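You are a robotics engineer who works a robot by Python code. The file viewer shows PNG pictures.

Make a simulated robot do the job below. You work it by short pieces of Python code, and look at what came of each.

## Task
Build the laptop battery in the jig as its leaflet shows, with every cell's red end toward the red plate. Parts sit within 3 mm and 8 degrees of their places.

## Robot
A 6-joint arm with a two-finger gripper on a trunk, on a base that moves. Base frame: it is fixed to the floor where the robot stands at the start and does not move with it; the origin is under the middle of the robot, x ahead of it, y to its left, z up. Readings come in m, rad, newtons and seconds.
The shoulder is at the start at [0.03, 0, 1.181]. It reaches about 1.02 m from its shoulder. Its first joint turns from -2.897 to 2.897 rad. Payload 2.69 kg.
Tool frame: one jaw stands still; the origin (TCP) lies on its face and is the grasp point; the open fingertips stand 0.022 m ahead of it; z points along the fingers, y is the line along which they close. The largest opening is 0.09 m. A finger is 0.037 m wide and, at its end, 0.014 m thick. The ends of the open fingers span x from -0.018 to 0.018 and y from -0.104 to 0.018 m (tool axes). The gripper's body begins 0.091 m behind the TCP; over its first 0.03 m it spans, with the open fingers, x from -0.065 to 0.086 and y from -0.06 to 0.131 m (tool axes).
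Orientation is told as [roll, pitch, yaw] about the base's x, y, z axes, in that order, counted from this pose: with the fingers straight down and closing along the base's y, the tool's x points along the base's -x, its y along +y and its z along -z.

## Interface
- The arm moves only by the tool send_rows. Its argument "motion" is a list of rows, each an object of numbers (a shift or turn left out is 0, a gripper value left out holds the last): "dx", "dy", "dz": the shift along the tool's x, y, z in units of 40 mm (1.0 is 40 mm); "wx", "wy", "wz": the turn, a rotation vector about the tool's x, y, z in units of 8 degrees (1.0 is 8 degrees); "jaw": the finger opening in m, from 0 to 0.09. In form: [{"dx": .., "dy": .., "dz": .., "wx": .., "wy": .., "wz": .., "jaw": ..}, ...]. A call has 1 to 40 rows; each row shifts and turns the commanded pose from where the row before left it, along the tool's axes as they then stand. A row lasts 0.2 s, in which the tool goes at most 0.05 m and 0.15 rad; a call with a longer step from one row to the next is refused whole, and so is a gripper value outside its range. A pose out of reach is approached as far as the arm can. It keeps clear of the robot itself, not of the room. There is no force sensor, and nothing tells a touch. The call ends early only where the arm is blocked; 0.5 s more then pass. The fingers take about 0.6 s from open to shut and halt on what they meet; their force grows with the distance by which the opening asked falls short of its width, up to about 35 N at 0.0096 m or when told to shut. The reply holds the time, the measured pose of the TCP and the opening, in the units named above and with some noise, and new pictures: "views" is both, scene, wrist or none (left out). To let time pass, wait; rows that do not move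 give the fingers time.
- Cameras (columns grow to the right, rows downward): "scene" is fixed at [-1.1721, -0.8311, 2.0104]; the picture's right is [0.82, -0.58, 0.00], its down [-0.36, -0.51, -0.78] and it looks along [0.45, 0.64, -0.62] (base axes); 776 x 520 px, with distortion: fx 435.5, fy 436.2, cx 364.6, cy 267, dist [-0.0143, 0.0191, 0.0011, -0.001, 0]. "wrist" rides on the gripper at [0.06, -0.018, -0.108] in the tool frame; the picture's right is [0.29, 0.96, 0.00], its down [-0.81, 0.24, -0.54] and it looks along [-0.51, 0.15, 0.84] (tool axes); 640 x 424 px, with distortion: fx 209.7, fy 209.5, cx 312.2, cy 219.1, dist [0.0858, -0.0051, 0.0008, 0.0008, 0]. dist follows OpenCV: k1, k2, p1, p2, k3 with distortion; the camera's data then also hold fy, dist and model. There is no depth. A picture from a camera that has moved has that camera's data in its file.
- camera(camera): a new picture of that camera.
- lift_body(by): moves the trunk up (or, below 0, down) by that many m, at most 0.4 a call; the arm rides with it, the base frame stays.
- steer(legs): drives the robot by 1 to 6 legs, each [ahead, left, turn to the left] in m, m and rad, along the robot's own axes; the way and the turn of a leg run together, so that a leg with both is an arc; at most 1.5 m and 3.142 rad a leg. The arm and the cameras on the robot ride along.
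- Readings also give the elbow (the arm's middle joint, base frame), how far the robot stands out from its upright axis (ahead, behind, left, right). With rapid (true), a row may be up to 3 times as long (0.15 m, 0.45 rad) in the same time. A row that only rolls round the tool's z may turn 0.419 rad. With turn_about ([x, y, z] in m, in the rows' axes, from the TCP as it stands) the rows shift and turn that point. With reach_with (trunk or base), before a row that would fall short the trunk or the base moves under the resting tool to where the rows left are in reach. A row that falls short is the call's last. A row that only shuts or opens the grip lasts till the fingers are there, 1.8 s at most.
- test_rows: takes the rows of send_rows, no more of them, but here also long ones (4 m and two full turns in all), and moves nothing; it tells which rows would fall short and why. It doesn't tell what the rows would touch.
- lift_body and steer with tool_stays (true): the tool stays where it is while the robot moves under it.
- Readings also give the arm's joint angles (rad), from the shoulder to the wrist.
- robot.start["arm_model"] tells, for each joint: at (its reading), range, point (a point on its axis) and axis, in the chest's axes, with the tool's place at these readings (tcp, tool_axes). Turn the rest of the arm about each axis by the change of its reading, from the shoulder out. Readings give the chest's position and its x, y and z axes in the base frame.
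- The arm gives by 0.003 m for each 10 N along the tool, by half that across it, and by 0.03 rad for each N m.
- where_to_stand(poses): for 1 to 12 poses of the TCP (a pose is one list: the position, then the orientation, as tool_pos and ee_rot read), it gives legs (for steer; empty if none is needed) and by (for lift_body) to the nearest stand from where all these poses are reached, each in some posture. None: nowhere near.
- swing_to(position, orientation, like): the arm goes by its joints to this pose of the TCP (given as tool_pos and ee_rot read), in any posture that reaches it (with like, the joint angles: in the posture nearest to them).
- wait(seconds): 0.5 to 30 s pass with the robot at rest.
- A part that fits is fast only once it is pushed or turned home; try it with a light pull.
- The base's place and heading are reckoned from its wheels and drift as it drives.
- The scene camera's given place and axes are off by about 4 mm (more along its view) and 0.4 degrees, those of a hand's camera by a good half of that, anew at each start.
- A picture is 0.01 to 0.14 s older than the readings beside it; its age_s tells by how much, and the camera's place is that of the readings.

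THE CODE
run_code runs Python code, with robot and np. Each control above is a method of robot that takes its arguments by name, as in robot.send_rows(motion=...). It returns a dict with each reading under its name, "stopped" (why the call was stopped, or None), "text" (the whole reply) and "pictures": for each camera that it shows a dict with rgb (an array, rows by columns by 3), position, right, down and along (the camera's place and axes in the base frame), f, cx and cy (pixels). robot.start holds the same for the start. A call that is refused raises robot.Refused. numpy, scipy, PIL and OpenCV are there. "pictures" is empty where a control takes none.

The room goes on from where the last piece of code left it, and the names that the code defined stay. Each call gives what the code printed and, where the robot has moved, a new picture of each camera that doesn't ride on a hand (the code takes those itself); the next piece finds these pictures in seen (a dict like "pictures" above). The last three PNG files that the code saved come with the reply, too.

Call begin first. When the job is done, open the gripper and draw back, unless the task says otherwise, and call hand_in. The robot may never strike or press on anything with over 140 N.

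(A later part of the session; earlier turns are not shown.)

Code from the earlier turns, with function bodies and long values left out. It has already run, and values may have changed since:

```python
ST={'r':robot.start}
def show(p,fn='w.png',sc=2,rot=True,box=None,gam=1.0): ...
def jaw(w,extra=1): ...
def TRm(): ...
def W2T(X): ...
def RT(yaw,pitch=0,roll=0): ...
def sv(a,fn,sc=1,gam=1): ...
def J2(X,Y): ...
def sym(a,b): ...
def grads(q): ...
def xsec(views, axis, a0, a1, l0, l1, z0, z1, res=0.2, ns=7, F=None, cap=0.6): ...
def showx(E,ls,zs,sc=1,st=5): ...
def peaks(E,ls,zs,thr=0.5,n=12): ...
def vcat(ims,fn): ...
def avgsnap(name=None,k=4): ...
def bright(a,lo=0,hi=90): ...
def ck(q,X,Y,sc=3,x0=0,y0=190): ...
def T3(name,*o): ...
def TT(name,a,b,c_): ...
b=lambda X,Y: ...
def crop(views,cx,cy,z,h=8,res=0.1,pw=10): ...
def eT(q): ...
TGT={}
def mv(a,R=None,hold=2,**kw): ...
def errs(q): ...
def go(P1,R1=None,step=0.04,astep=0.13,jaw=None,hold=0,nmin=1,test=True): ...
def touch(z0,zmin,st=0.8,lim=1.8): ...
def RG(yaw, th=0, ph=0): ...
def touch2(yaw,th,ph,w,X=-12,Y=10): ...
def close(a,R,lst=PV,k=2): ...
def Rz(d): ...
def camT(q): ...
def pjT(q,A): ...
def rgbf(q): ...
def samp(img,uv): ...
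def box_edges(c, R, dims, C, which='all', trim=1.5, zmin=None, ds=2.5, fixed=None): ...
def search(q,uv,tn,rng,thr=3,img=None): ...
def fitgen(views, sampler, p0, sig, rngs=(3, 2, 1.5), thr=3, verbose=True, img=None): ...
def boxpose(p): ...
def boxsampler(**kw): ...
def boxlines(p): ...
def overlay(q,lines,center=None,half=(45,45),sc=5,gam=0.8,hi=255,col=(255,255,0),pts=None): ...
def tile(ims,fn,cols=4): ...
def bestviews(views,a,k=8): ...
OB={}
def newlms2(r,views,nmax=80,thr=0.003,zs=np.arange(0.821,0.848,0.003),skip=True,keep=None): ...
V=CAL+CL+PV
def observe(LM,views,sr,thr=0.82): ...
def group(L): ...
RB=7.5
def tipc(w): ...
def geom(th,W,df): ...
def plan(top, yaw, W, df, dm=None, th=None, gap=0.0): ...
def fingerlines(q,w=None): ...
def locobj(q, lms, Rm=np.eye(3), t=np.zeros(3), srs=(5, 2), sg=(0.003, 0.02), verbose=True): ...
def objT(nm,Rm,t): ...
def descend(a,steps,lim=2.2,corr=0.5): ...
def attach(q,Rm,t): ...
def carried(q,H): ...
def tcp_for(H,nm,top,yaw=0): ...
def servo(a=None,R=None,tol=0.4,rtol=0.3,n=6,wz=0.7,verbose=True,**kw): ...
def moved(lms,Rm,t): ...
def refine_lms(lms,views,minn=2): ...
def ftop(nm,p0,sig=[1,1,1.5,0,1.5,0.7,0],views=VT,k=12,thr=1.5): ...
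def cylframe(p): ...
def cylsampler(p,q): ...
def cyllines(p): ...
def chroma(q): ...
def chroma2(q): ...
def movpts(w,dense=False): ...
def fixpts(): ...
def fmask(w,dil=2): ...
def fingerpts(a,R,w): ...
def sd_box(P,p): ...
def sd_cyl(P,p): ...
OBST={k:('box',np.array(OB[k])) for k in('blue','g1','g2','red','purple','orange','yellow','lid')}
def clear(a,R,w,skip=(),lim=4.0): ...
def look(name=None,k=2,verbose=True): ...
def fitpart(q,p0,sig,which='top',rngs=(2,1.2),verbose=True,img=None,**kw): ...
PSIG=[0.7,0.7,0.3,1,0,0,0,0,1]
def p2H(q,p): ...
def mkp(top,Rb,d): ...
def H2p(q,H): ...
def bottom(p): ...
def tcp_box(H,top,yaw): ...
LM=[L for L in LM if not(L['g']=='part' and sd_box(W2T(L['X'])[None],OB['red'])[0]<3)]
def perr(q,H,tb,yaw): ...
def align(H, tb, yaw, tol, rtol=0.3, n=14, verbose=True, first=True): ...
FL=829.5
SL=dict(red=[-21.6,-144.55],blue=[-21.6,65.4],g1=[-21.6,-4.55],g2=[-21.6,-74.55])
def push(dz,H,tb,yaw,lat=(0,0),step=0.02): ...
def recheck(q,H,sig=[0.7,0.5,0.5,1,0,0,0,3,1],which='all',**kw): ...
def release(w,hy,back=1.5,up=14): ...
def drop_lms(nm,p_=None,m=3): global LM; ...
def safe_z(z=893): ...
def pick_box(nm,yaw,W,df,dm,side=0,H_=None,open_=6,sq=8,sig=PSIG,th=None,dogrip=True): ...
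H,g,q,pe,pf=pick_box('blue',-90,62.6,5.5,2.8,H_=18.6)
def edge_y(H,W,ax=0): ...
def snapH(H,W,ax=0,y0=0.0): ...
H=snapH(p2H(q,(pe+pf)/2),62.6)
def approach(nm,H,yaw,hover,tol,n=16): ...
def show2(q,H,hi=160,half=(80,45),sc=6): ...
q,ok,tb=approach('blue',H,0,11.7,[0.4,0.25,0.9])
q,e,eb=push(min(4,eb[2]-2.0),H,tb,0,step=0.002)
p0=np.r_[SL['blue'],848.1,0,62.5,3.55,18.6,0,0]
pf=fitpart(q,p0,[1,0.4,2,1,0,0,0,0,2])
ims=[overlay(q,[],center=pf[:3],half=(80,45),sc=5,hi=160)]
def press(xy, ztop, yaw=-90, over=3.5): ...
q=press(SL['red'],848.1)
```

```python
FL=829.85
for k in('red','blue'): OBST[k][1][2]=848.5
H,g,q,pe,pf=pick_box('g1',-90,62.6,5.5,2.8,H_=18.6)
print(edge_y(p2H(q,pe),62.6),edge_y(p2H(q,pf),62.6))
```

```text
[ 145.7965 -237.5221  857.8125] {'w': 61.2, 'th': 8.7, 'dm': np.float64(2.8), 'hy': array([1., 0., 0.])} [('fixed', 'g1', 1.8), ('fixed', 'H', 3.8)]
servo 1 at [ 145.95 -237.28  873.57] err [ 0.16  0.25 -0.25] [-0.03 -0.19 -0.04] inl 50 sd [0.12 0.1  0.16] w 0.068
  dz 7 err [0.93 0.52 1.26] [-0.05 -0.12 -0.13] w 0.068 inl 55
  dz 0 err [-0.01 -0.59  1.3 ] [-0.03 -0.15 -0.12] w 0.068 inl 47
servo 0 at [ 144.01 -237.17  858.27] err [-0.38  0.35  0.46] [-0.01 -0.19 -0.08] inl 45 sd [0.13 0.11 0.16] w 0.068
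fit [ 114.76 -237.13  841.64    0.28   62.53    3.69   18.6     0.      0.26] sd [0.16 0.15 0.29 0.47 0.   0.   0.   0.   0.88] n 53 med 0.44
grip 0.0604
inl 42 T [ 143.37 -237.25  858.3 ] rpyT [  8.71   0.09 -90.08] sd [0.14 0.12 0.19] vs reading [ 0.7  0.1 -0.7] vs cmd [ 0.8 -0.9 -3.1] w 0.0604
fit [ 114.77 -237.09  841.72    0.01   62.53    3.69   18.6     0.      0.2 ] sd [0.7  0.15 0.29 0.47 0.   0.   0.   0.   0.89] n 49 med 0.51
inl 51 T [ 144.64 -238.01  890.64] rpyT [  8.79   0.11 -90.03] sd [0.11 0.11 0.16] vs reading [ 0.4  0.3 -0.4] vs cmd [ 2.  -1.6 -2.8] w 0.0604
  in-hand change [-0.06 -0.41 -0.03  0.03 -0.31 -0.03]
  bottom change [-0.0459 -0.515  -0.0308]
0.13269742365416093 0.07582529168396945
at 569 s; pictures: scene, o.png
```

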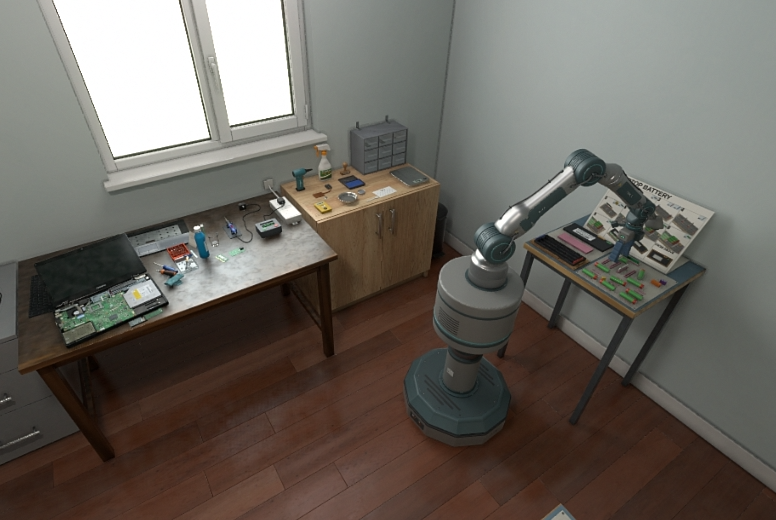

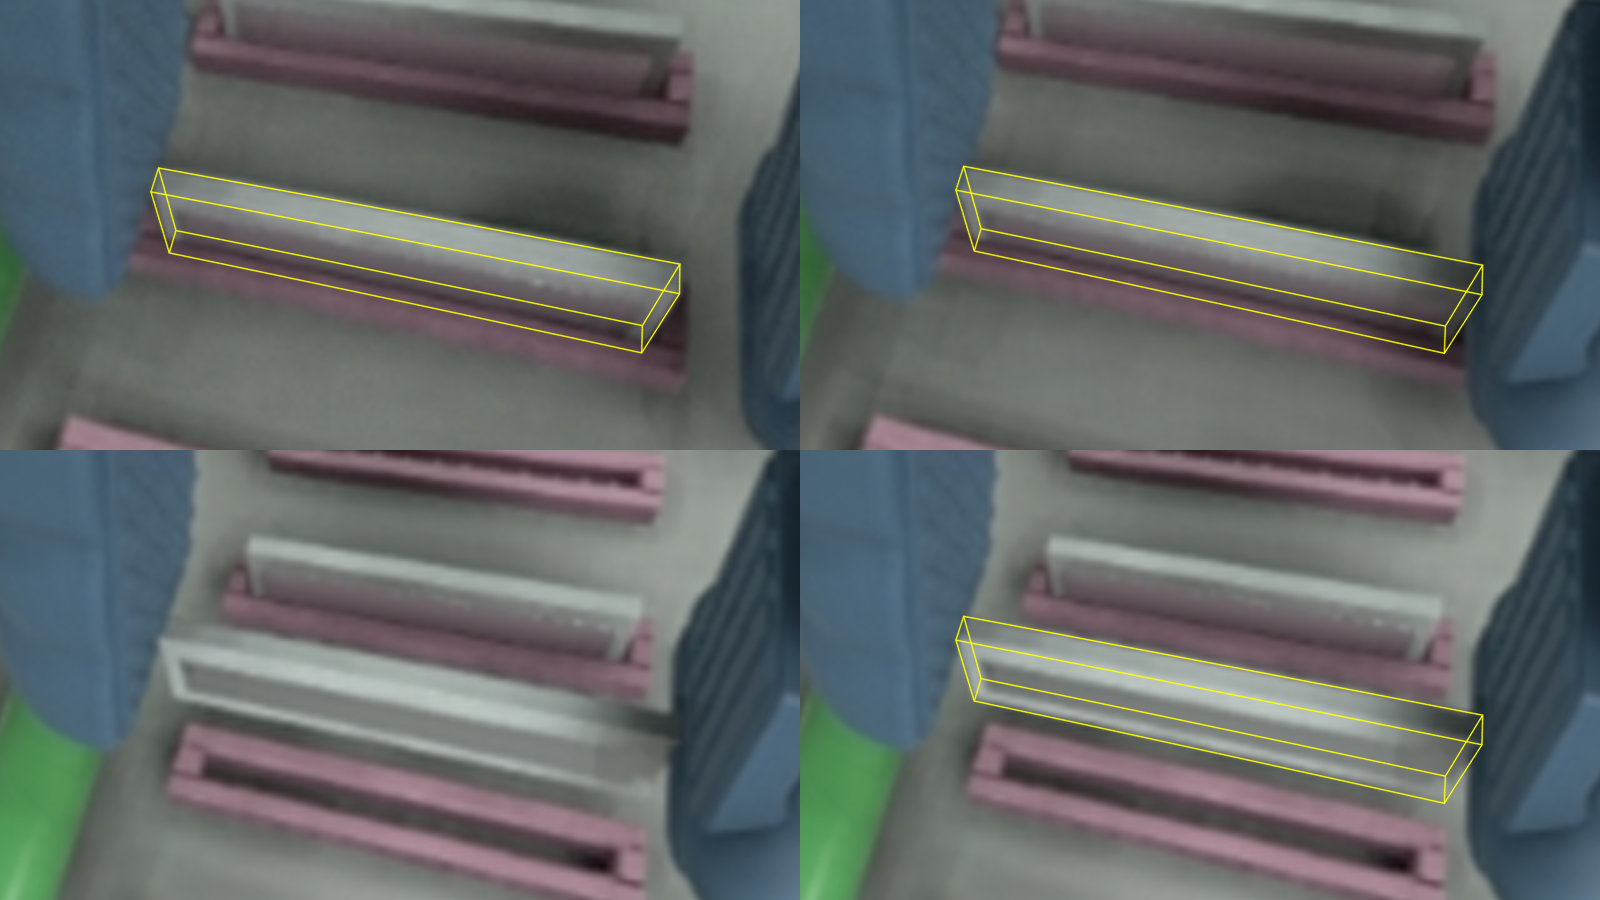

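```python
H=snapH(p2H(q,0.2*pe+0.8*pf),62.6)
q,ok,tb=approach('g1',H,0,11.2,[0.4,0.25,0.9])
if ok: q,e,eb=push(5,H,tb,0);recheck(q,H)
show2(q,H)
```

```text
servo 1 at [  6.89  -4.1  884.92] err [-0.2   0.36  0.58] [ 0.16 -0.16  0.17] inl 404 sd [0.03 0.04 0.07] w 0.0604
    0 [ 0.43  0.34 -0.04] [ 0.17 -0.15  0.15] 399
    1 [-0.45  0.33 -0.88] [ 0.16 -0.15  0.17] 391
    2 [ 0.17  0.57 -0.07] [ 0.17 -0.16  0.17] 398
    3 [-0.07 -0.65  0.57] [ 0.19 -0.15  0.15] 403
    4 [-0.53 -0.13  1.26] [ 0.17 -0.12 -0.4 ] 392
    5 [ 0.79  0.13 -1.2 ] [-0.26  0.2   0.12] 395
    6 [ 0.35  0.51 -0.27] [ 0.15 -0.02  0.14] 400
    7 [ 0.08 -0.62  0.39] [ 0.16 -0.01  0.13] 403
    8 [-0.49 -0.44 -0.06] [ 0.16 -0.02  0.13] 398
    9 [ 0.19 -0.41 -0.05] [ 0.16 -0.03  0.13] 403
    10 [ 0.32  0.68 -0.47] [ 0.15 -0.02  0.13] 398
    11 [ 0.12 -0.4  -0.41] [ 0.16 -0.02  0.12] 398
    12 [-0.41 -0.4   0.66] [ 0.16 -0.01  0.13] 400
    13 [-0.8   0.13  0.57] [ 0.16 -0.02  0.13] 401
    14 [0.11 0.16 0.43] [ 0.16 -0.02  0.13] 395
aligned True
push 5 bottom vs seat [0.04 0.11 6.52] tool err [0.03 0.12 0.33] [ 0.15 -0.01  0.21] w 0.0604
  in-hand change [ 0.05  0.36  0.27  0.03 -1.09 -0.06]
at 589 s; pictures: scene, o.png
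```

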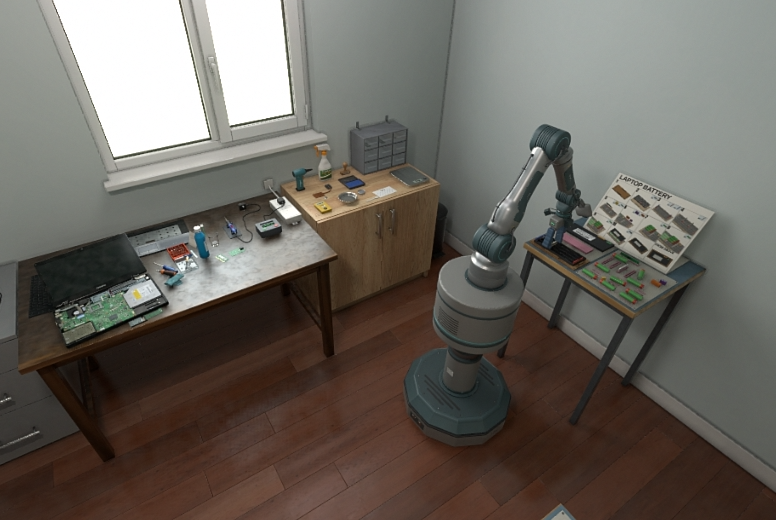

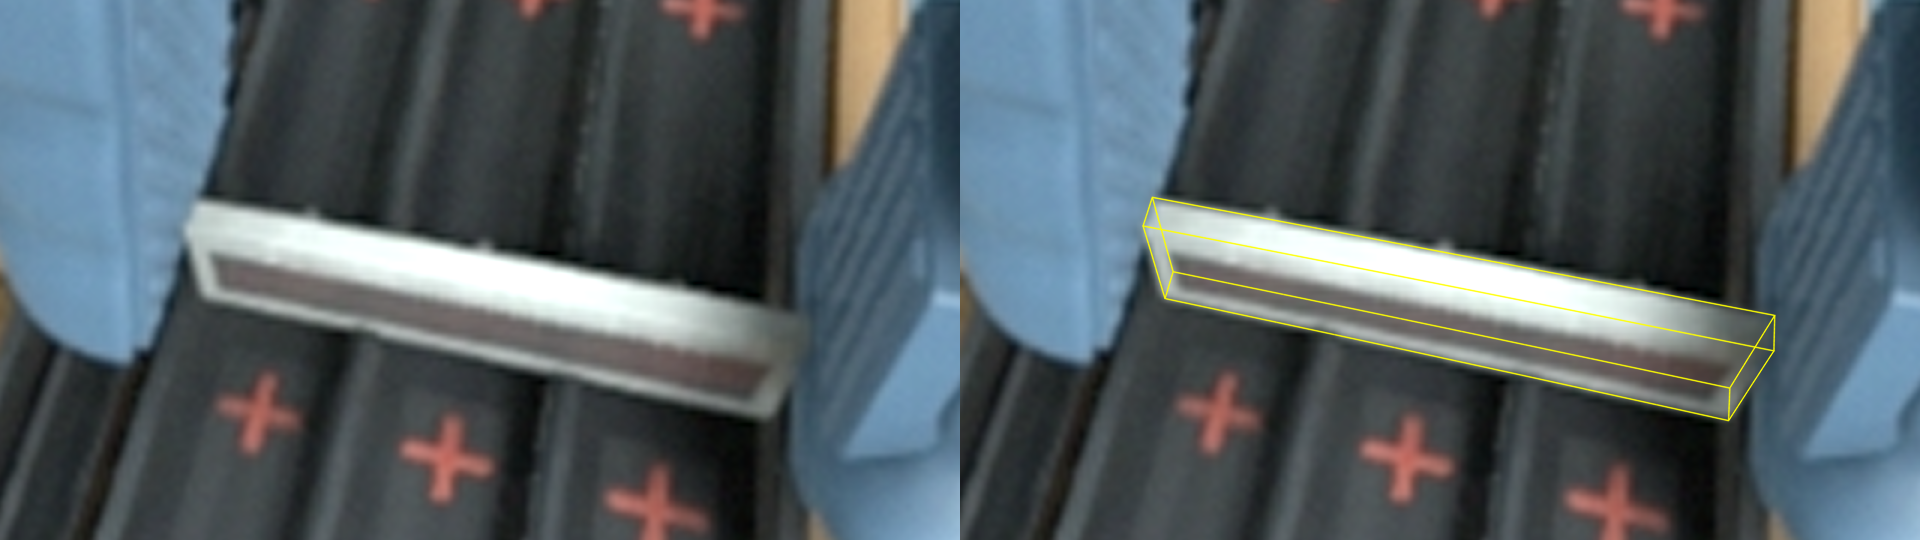

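```python
q,e,eb=push(2.5,H,tb,0,step=0.002);q,e,eb=push(min(3.5,eb[2]-1.2),H,tb,0,step=0.002)
release(66,g['hy'])
q=look(k=3)
p0=np.r_[SL['g1'],848.5,0,62.5,3.65,18.6,0,0];OBST['g1']=('box',p0.copy())
pf=fitpart(q,p0,[1,0.4,2,1,0,0,0,0,2]);tile([overlay(q,[],center=pf[:3],half=(80,45),sc=5,hi=160)],'o1.png',1)
H,g,q,pe,pf=pick_box('g2',-90,62.6,5.5,2.8,H_=18.6)
print(edge_y(p2H(q,pe),62.6),edge_y(p2H(q,pf),62.6))
```

```text
push 2.5 bottom vs seat [0.33 0.27 4.33] tool err [0.34 0.33 0.63] [0.09 0.   0.23] w 0.0604
push 3.1265443459157494 bottom vs seat [0.27 0.27 0.83] tool err [0.3  0.35 0.23] [0.08 0.06 0.25] w 0.0604
inl 416 T [  8.29  -5.28 880.57] rpyT [  8.79   0.42 -89.86] sd [0.02 0.04 0.06] vs reading [ 0.8 -0.6  0.2] vs cmd [ 0.4 -2.1 -0.9] w 0.0655
fit [-21.9   -4.19 848.9    0.35  62.5    3.65  18.6    0.     0.34] sd [0.2  0.17 0.37 0.64 0.   0.   0.   0.   1.45] n 59 med 0.28
[ 145.8046 -273.5523  857.8196] {'w': 61.2, 'th': 8.7, 'dm': np.float64(2.8), 'hy': array([1., 0., 0.])} [('fixed', 'g2', 1.8), ('fixed', 'H', 3.8)]
servo 1 at [ 145.42 -272.97  874.26] err [-0.38  0.58  0.44] [-0.13 -0.22  0.1 ] inl 57 sd [0.13 0.11 0.17] w 0.068
  dz 7 err [-1.72  0.51 -0.15] [-0.1  -0.24  0.1 ] w 0.068 inl 51
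  dz 0 err [-1.13 -0.32 -1.59] [-0.13 -0.25  0.06] w 0.068 inl 49
servo 2 at [ 144.69 -273.42  857.34] err [ 0.28  0.13 -0.48] [0.24 0.26 0.05] inl 49 sd [0.13 0.11 0.17] w 0.068
fit [ 114.81 -273.3   841.67    0.02   62.56    3.66   18.6     0.      0.15] sd [0.16 0.15 0.29 0.46 0.   0.   0.   0.   0.88] n 53 med 0.44
grip 0.0609
inl 48 T [ 144.28 -273.54  857.43] rpyT [  8.72   0.05 -89.96] sd [0.15 0.12 0.19] vs reading [ 0.2 -0.1  0. ] vs cmd [ 2.7 -0.5 -2.5] w 0.0609
fit [ 114.82 -273.57  841.8    -0.13   62.56    3.66   18.6     0.      0.23] sd [0.7  0.16 0.29 0.48 0.   0.   0.   0.   0.89] n 47 med 0.62
inl 61 T [ 144.89 -273.27  890.01] rpyT [  8.77   0.05 -89.96] sd [0.11 0.12 0.18] vs reading [1.  0.3 0.4] vs cmd [ 3.3 -0.2 -1.9] w 0.0609
  in-hand change [ 0.51 -0.45 -0.12  0.21 -0.33 -0.37]
  bottom change [ 0.6339 -0.5571 -0.1176]
-0.5695053539702748 -0.04848245328822287
at 608 s; pictures: scene, o1.png, o.png
```

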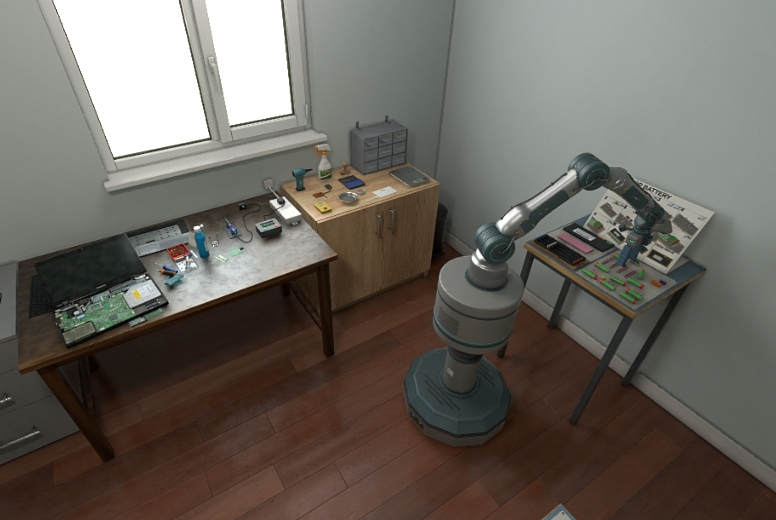

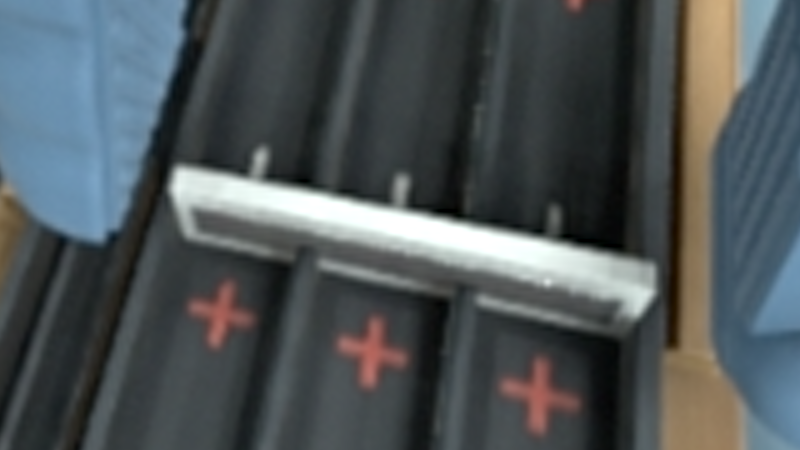

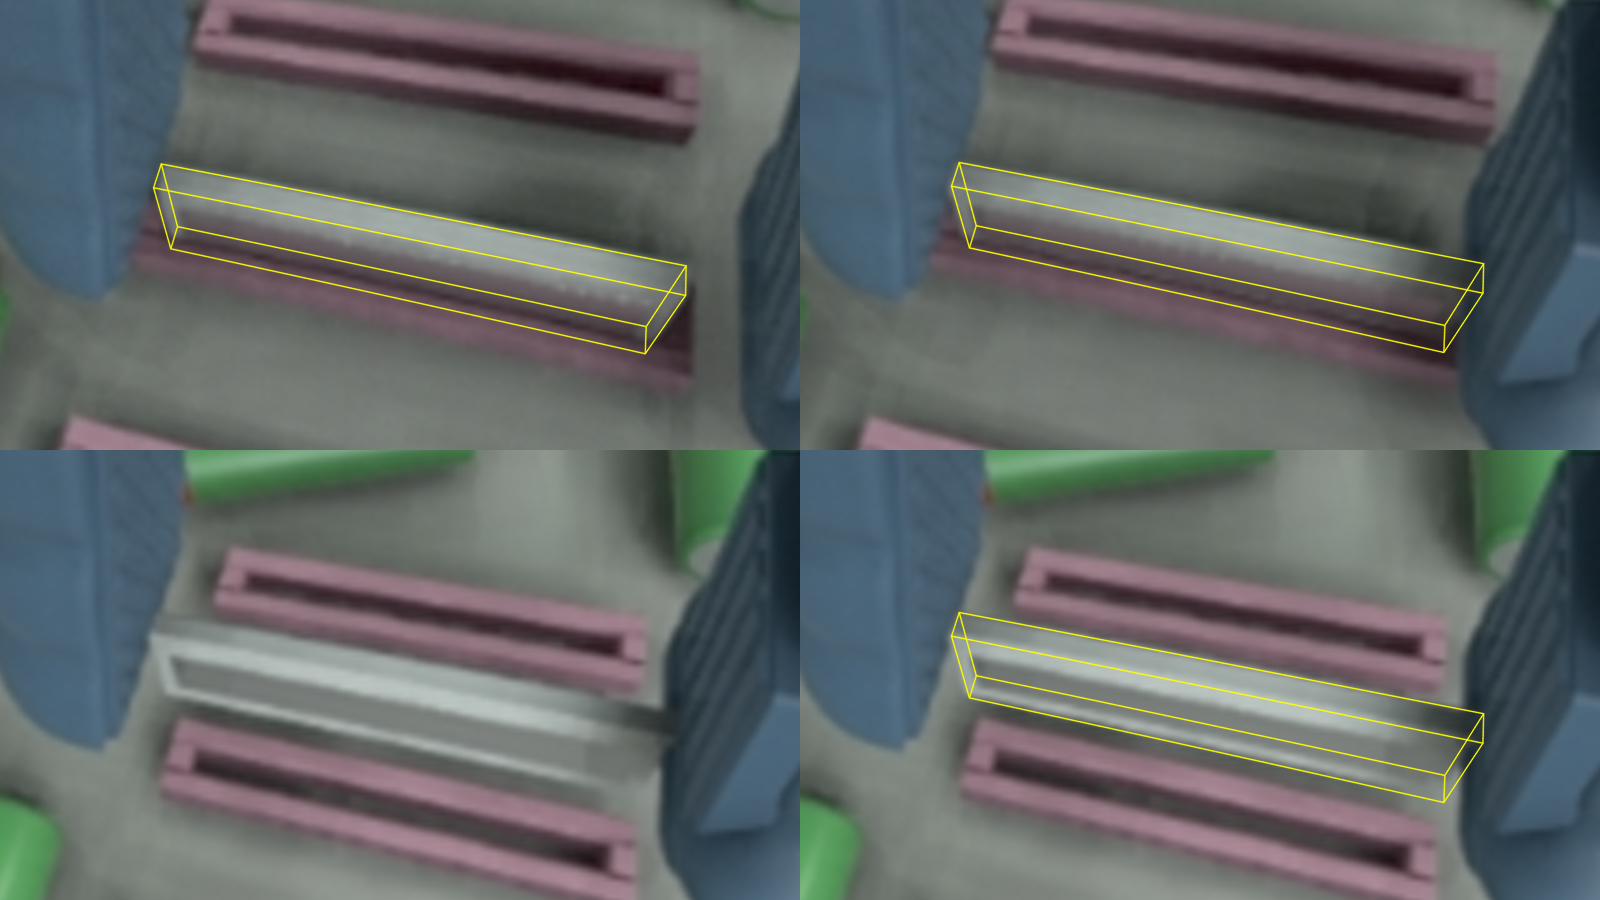

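```python
H=snapH(p2H(q,0.2*pe+0.8*pf),62.6)
q,ok,tb=approach('g2',H,0,11.2,[0.45,0.3,0.9],n=20)
if ok:
    q,e,eb=push(5,H,tb,0);pf=recheck(q,H)
    show2(q,H)
    if e[2]<1.3 and eb[2]<7.3 and abs(pf[2]-H2p(q,H)[2])<0.8:
        q,e,eb=push(2.5,H,tb,0,step=0.002);q,e,eb=push(min(3.5,eb[2]-1.2),H,tb,0,step=0.002)
        release(66,g['hy']);q=look(k=3)
        p0=np.r_[SL['g2'],848.5,0,62.5,3.65,18.6,0,0];OBST['g2']=('box',p0.copy())
        pf=fitpart(q,p0,[1,0.4,2,1,0,0,0,0,2]);show(q,'w.png',2,gam=0.8)
```

```text
servo 1 at [  6.61 -73.63 882.73] err [-0.71  0.63 -0.61] [0.24 0.1  0.17] inl 391 sd [0.02 0.03 0.06] w 0.0609
    0 [ 1.13  0.2  -0.9 ] [0.16 0.03 0.21] 377
    1 [-0.2   0.27 -0.37] [0.16 0.06 0.21] 383
aligned True
push 5 bottom vs seat [-0.07 -0.02  7.16] tool err [-0.03  0.05  0.91] [0.09 0.08 0.25] w 0.0609
  in-hand change [-0.1   0.5   0.6  -0.   -0.99  0.1 ]
push 2.5 bottom vs seat [-0.11 -0.17  3.65] tool err [-0.06 -0.1  -0.09] [0.08 0.08 0.24] w 0.0609
push 2.4482746863722467 bottom vs seat [ 0.   -0.11  2.  ] tool err [ 0.03 -0.05  0.72] [0.11 0.05 0.24] w 0.0609
inl 386 T [  9.14 -73.61 879.26] rpyT [  8.51   0.38 -89.95] sd [0.02 0.03 0.06] vs reading [ 0.5 -0.7  0.2] vs cmd [ 1.7  0.4 -2.6] w 0.0657
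fit [-21.93 -74.63 849.04  -0.01  62.5    3.65  18.6    0.     0.  ] sd [0.2  0.17 0.36 0.66 0.   0.   0.   0.   1.43] n 59 med 0.33
at 620 s; pictures: scene, o.png, w.png
```

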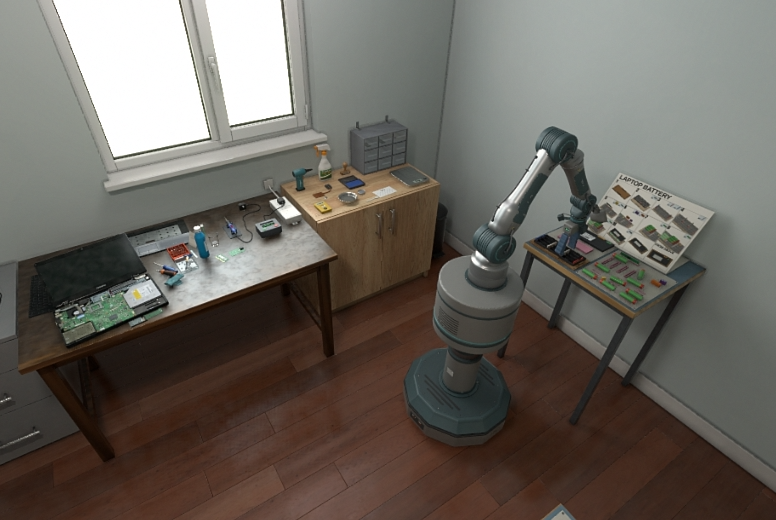

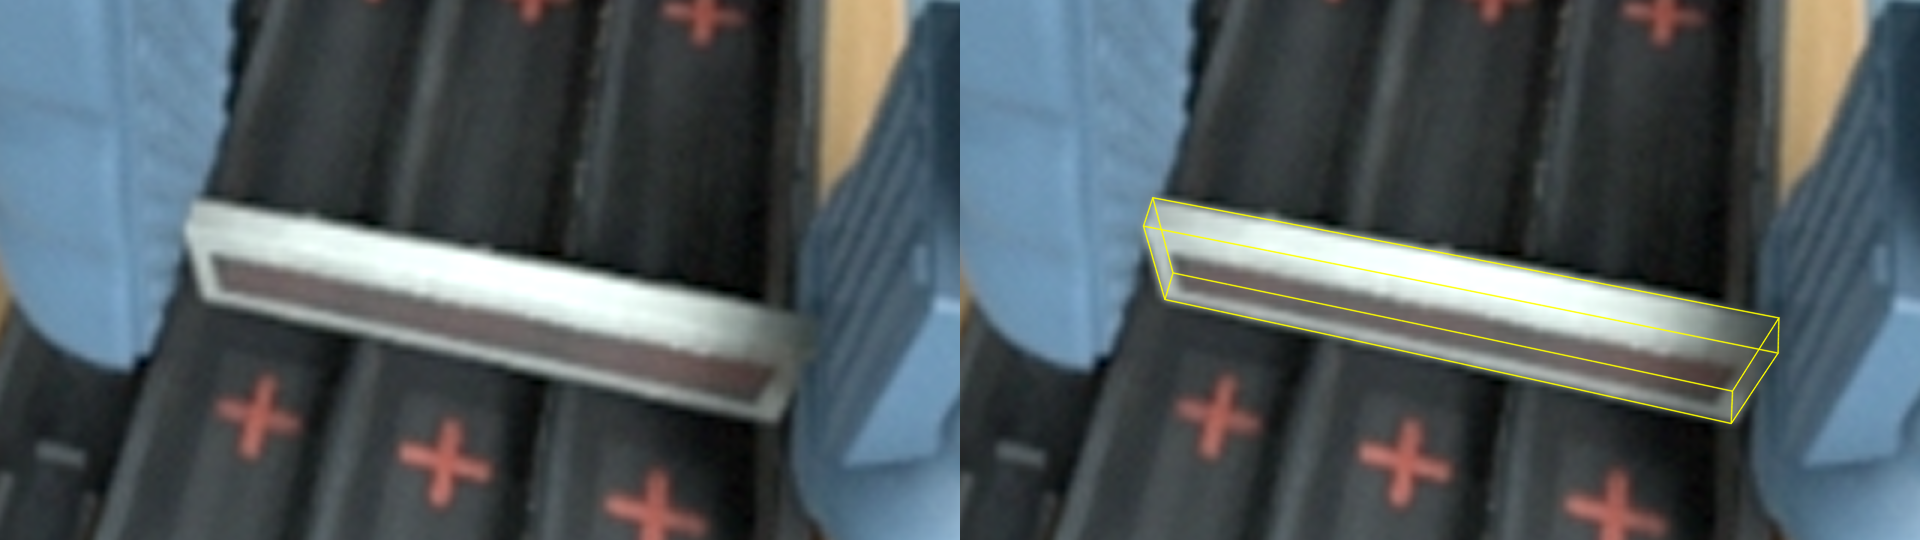

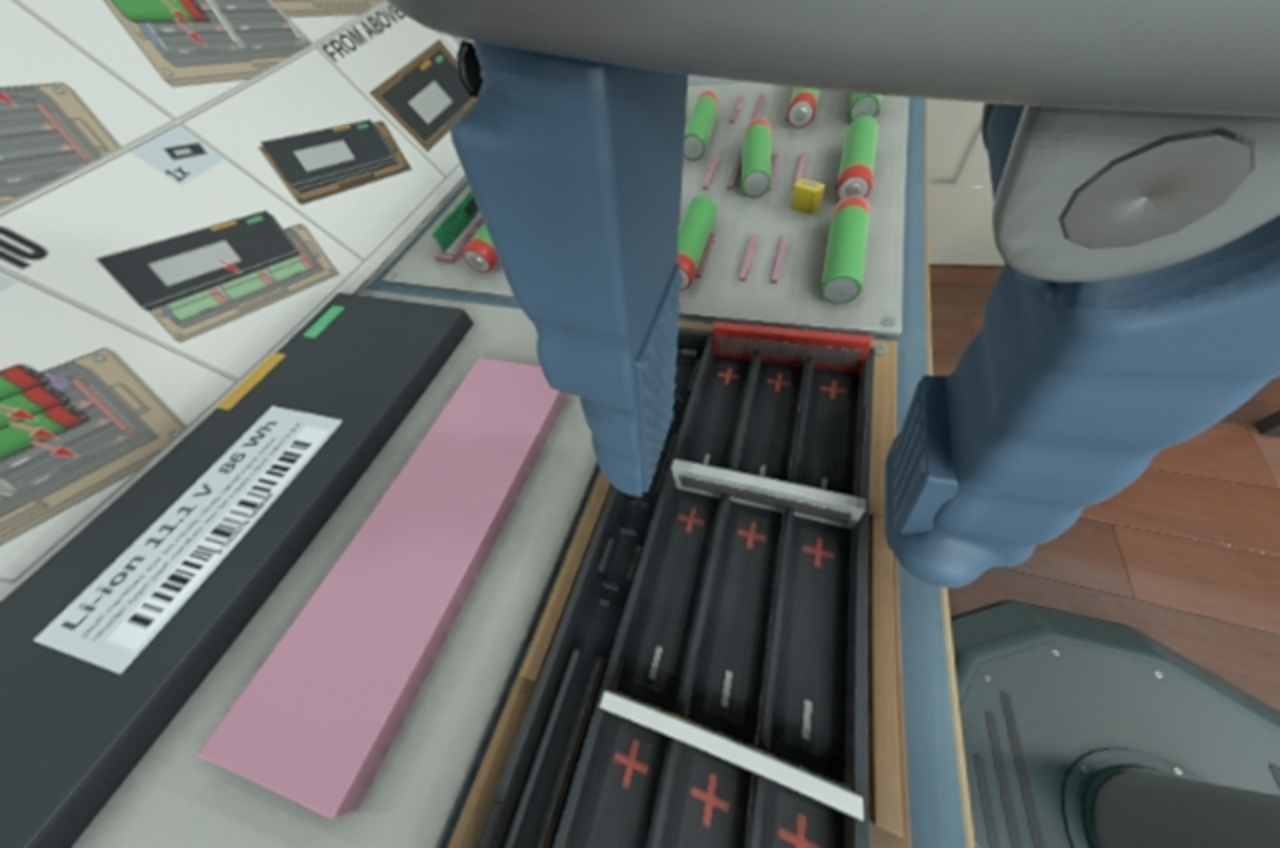

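```python
press(SL['g2'],848.5,over=3);press(SL['g1'],848.5,over=3)
safe_z(900);mv([60,-120,900],RT(0),hold=0);mv([150,-230,900],RT(90),hold=0)
PB=[]
for a_,R_ in [((190,-215,875),RT(90)),((212,-200,877),RT(90)),((170,-245,875),RT(90))]:
    print(clear(a_,R_,0));close(a_,R_,PB,3)
mv([190,-245,895],RT(0),hold=0)
for a_,R_ in [((228,-215,877),RT(0)),((228,-270,877),RT(0)),((205,-180,875),RT(0,-10))]:
    print(clear(a_,R_,0));close(a_,R_,PB,3)
tile([overlay(q,[],center=[205.5,-246,833],half=(100,70),sc=3) for q in PB],'o.png',3)
```

```text
press 0 tip z 848.85 [-0.1 -0.2  0.3] [-0.21  0.07  0.01]
  press -1.5 tip z 848.56 [-0.1 -0.   1.6] [-0.21  0.02  0.  ]
  press -3 tip z 848.45 [-0.1  0.2  2.9] [-0.21  0.01  0.  ]
  press 0 tip z 848.88 [-0.2  2.   0.4] [-0.15 -0.17  0.01]
  press -1.5 tip z 848.62 [-0.2  1.9  1.6] [-0.13 -0.24  0.01]
  press -3 tip z 848.54 [-0.2  1.8  3. ] [-0.13 -0.25  0.01]
[]
0 65 [0.12 0.11 0.12] [ 189.  -215.7  876.9] [-1.  -0.7  1.9]
[('body', 'leaflet', 19.9)]
1 56 [0.1  0.11 0.15] [ 208.7 -199.2  877.4] [-3.3  0.8  0.4]
[]
2 50 [0.15 0.09 0.11] [ 169.  -242.5  873.5] [-1.   2.5 -1.5]
[]
3 256 [0.07 0.05 0.08] [ 228.7 -213.   876.1] [ 0.7  2.  -0.9]
[]
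4 188 [0.07 0.05 0.08] [ 226.9 -266.8  873.5] [-1.1  3.2 -3.5]
[]
5 213 [0.07 0.07 0.07] [ 204.3 -176.9  873.8] [-0.7  3.1 -1.2]
at 651 s; pictures: scene, o.png
```

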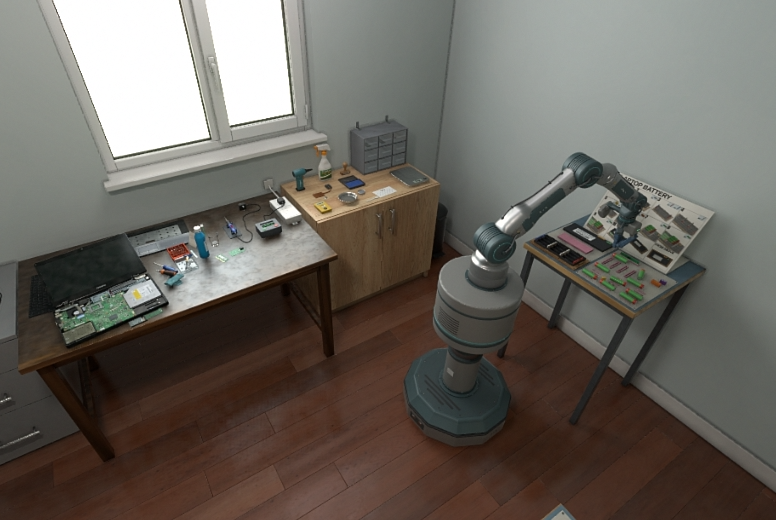

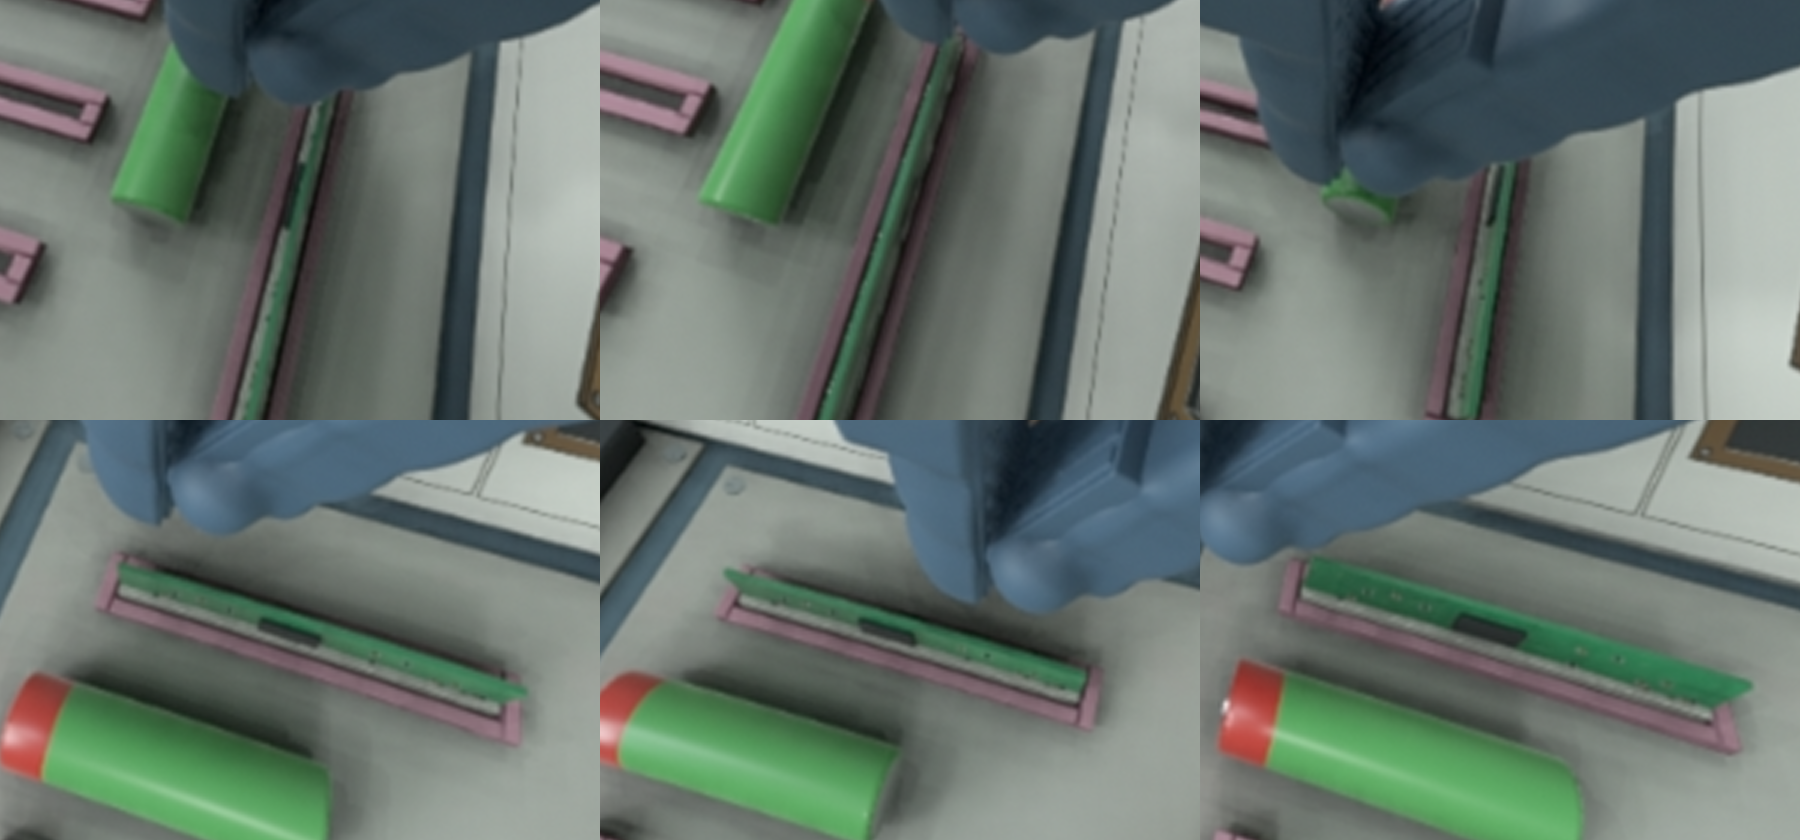

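```python
vs=PB+bestviews(V,[207,-245,835],6)
def green(q):
    if 'gr' not in q:
        a=rgbf(q);q['gr']=np.ascontiguousarray(a[...,1]-a[...,0])
    return q['gr']
def silsampler(p,q):
    # only the outline edges of the box (one face towards the camera, one away), without the bottom
    c_,R,d=boxpose(p);C=camT(q)[0];cl=R.T@(C-c_);E=[]
    for e in box_edges(c_,R,d,C,which='nobot',trim=1,zmin=4,ds=1.5):
        b,dd=[k for k in range(3) if k!=e[1]]
        if (e[0][b]*cl[b]>d[b]/2)!=(e[0][dd]*cl[dd]>d[dd]/2): E.append(e)
    Ul=np.array([e[0] for e in E]);ax=np.array([e[1] for e in E])
    def f(p):
        c_,R,d=boxpose(p);return c_+(Ul*d/2)@R.T,R.T[ax]
    return f
pb_=fitgen(vs,silsampler,[205.8,-246.6,840,90,88,1.6,13,0,0],[2,2,3,2,2,0.7,0,0,1],rngs=(3,2,1.2),img=green)
ph_=fitgen(vs,boxsampler(which='top'),[205.8,-246.6,828,90,96,13,5],[2,2,2,2,3,2,0],rngs=(3,2,1.2),img=lambda q:-green(q))
tile([overlay(q,boxlines(pb_)+[l for l in boxlines(ph_)],center=[205.5,-246,833],half=(100,70),sc=3) for q in PB],'o.png',3)
q=PB[5];tile([overlay(q,[],center=[205.5,-212,833],half=(30,25),sc=12),overlay(q,[],center=[205.5,-284,833],half=(30,25),sc=12)],'o2.png',2)
```

```text
fit [ 205.48 -246.71  840.52   90.02   87.62    1.88   13.      0.     -0.3 ] sd [0.02 0.04 0.06 0.04 0.07 0.05 0.   0.   0.1 ] n 414 med 0.47
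fit [ 205.42 -247.08  831.42   89.93   95.67   12.91    5.  ] sd [0.05 0.07 0.09 0.06 0.13 0.06 0.  ] n 396 med 0.81
at 651 s; pictures: o.png, o2.png
```

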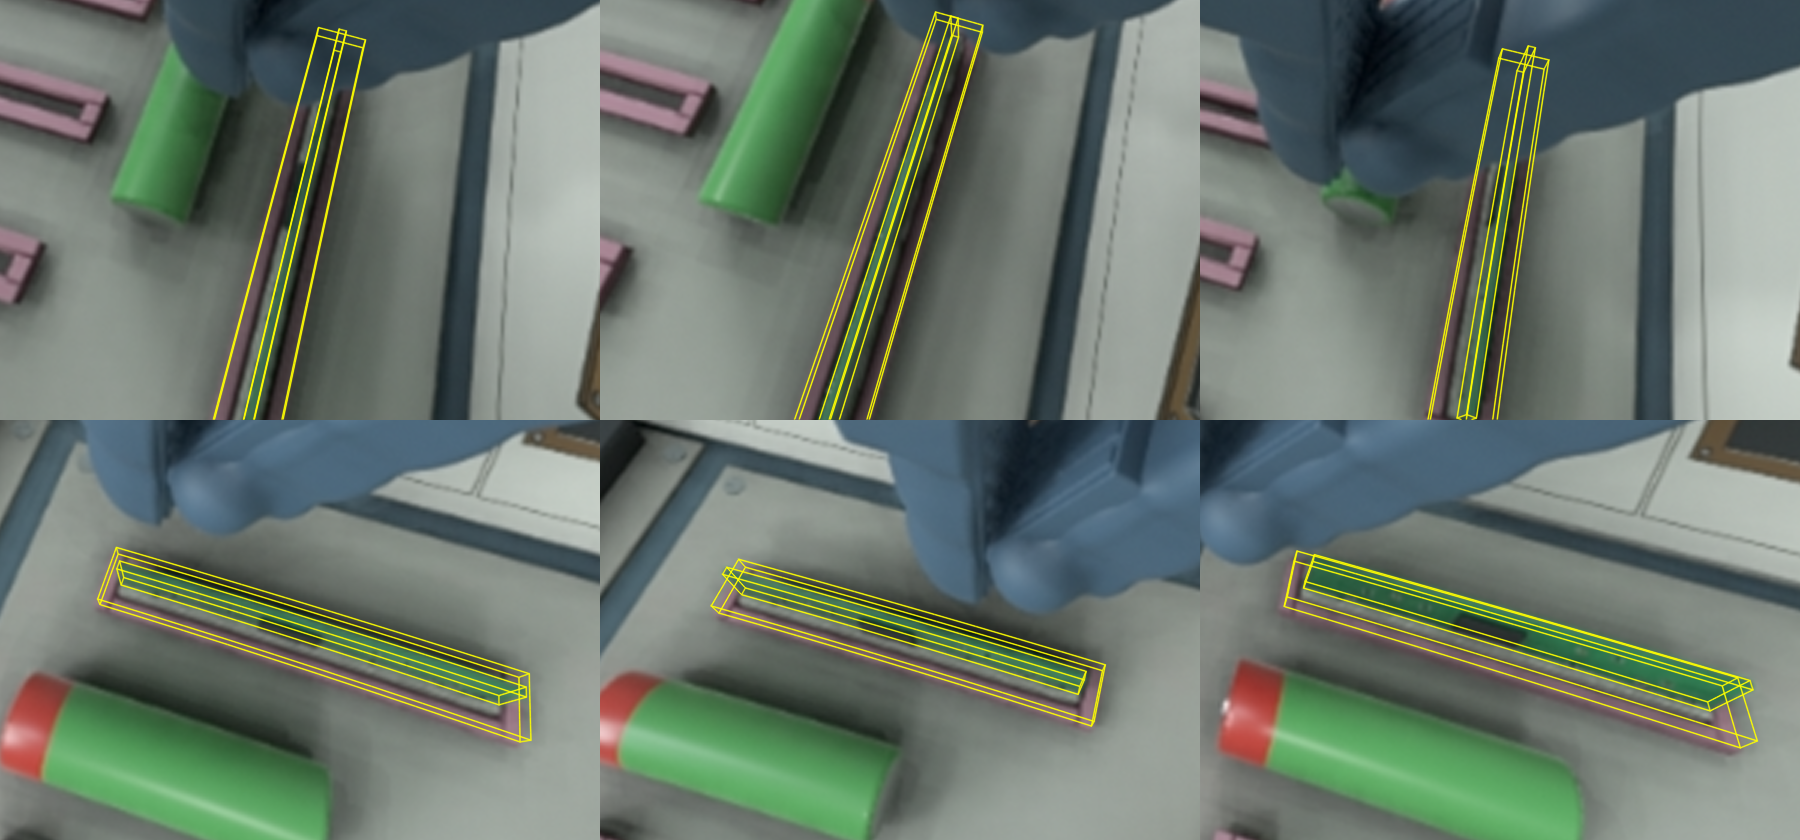

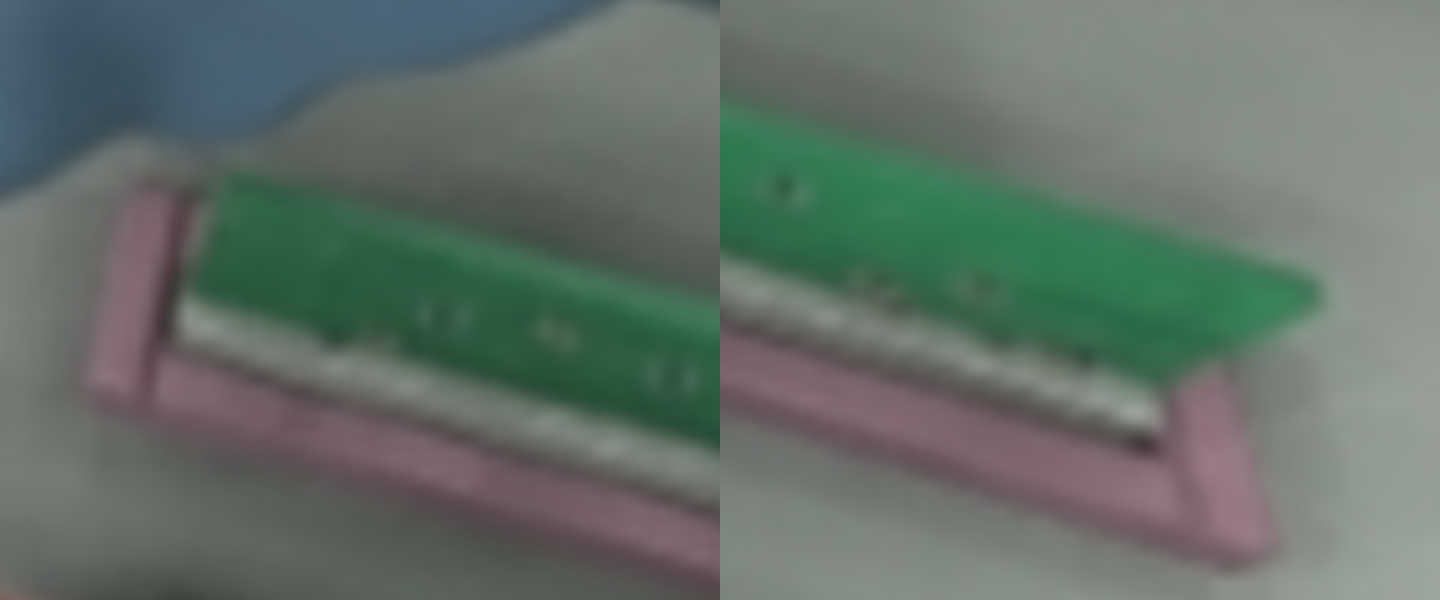

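```python
OB['pcb']=np.array([205.47,-246.7,840.5,90,87.8,2.0,17.5,0,0]);OBST['pcb']=('box',OB['pcb'].copy());OBST['pcbhold']=('box',np.array([205.45,-246.7,829.2,90,96,13,6]))
SL.update(pcb=[21.05,18.33],yellow=[21.12,-41.55],orange=[21.15,-81.6],purple=[21.15,-125.63])
a,R,g=plan(OB['pcb'][:3]+[9.2,0,0],0,88,5,2.5,gap=1.6);print(a,g,clear(a,R,89.6))
a2,R2,g2=plan(np.r_[SL['pcb'],FL+17.5+2.8]+[9.2,0,0],0,88,5,2.5);print(a2,clear(a2,R2,86))
drop_lms('pcb')
safe_z();mv([a[0],a[1],893],R,hold=0);jaw(0.09)
q=servo(a+[0,0,16],tol=0.6,n=5)
tile([overlay(q,boxlines(OB['pcb'])+fingerlines(q),center=np.array(OB['pcb'][:3]),half=(160,90),sc=4)],'o.png',1)
```

```text
[ 214.67   -204.6428  857.0103] {'w': 86.4, 'th': 12.1, 'dm': np.float64(2.5), 'hy': array([0., 1., 0.])} [('fixed', 'pcb', 1.7), ('moving', 'pcb', 1.5), ('moving', 'pcbhold', 3.8)]
[ 30.25    58.7872 866.6603] [('fixed', 'blue', 2.1), ('moving', 'back', 0.5), ('moving', 'part', 0.5)]
servo 1 at [ 214.7  -204.92  873.41] err [ 0.03 -0.28  0.39] [ 0.02 -0.14 -0.24] inl 212 sd [0.08 0.05 0.07] w 0.0897
at 655 s; pictures: scene, o.png
```

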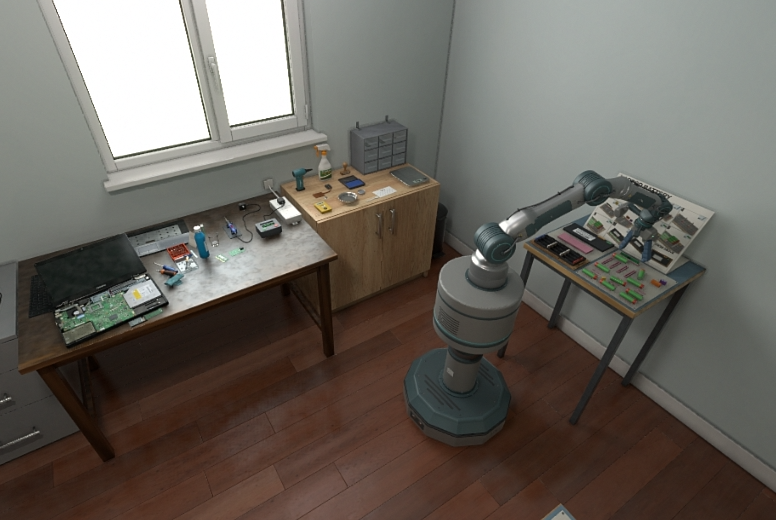

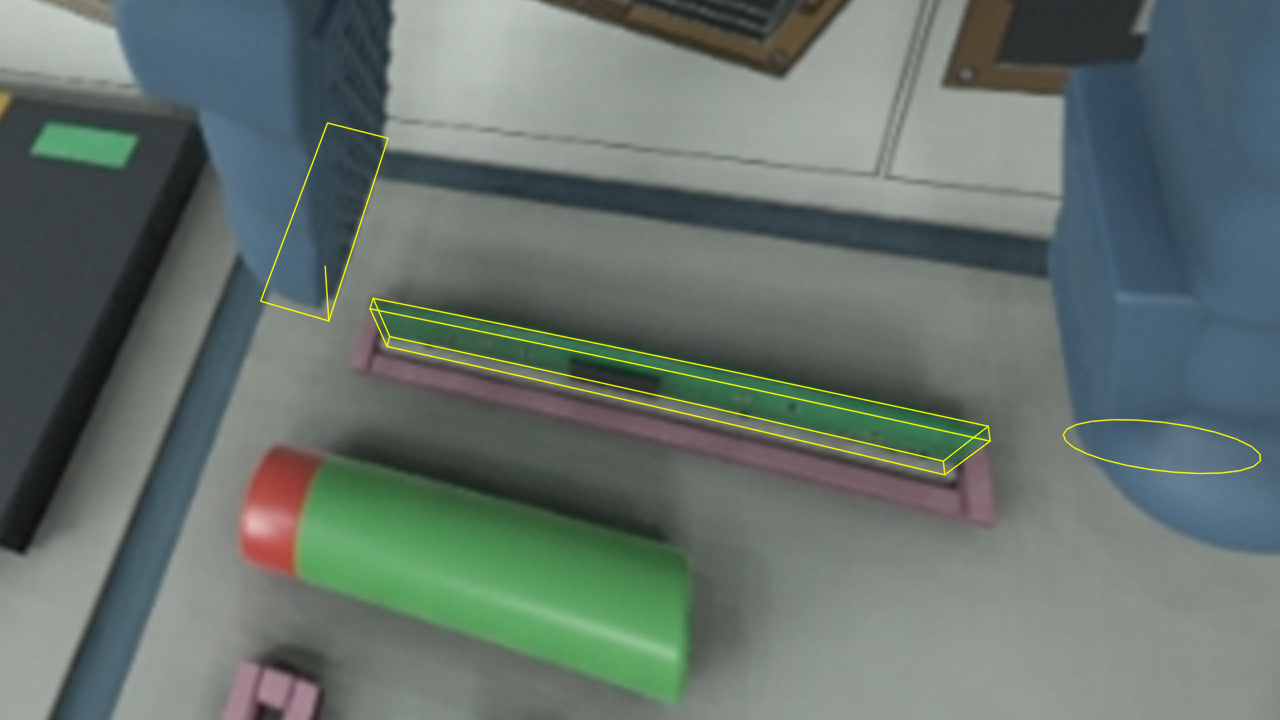

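```python
P=W2T(q['P']);Rt=TRm().T@q['R'];y,z=tipc(q['jaw']*1e3+0.8);t=np.linspace(0,2*np.pi,40)
L=[P+np.c_[np.full(40,x),y+RB*np.cos(t),z+RB*np.sin(t)]@Rt.T for x in(-12,-6,0,4,8,12,16)]
c_=P+Rt@[2,y,z]
tile([overlay(q,[],center=c_,half=(65,70),sc=6,gam=0.6),overlay(q,L,center=c_,half=(65,70),sc=6,gam=0.6)],'o.png',2)
```

```text
at 655 s; pictures: o.png
```

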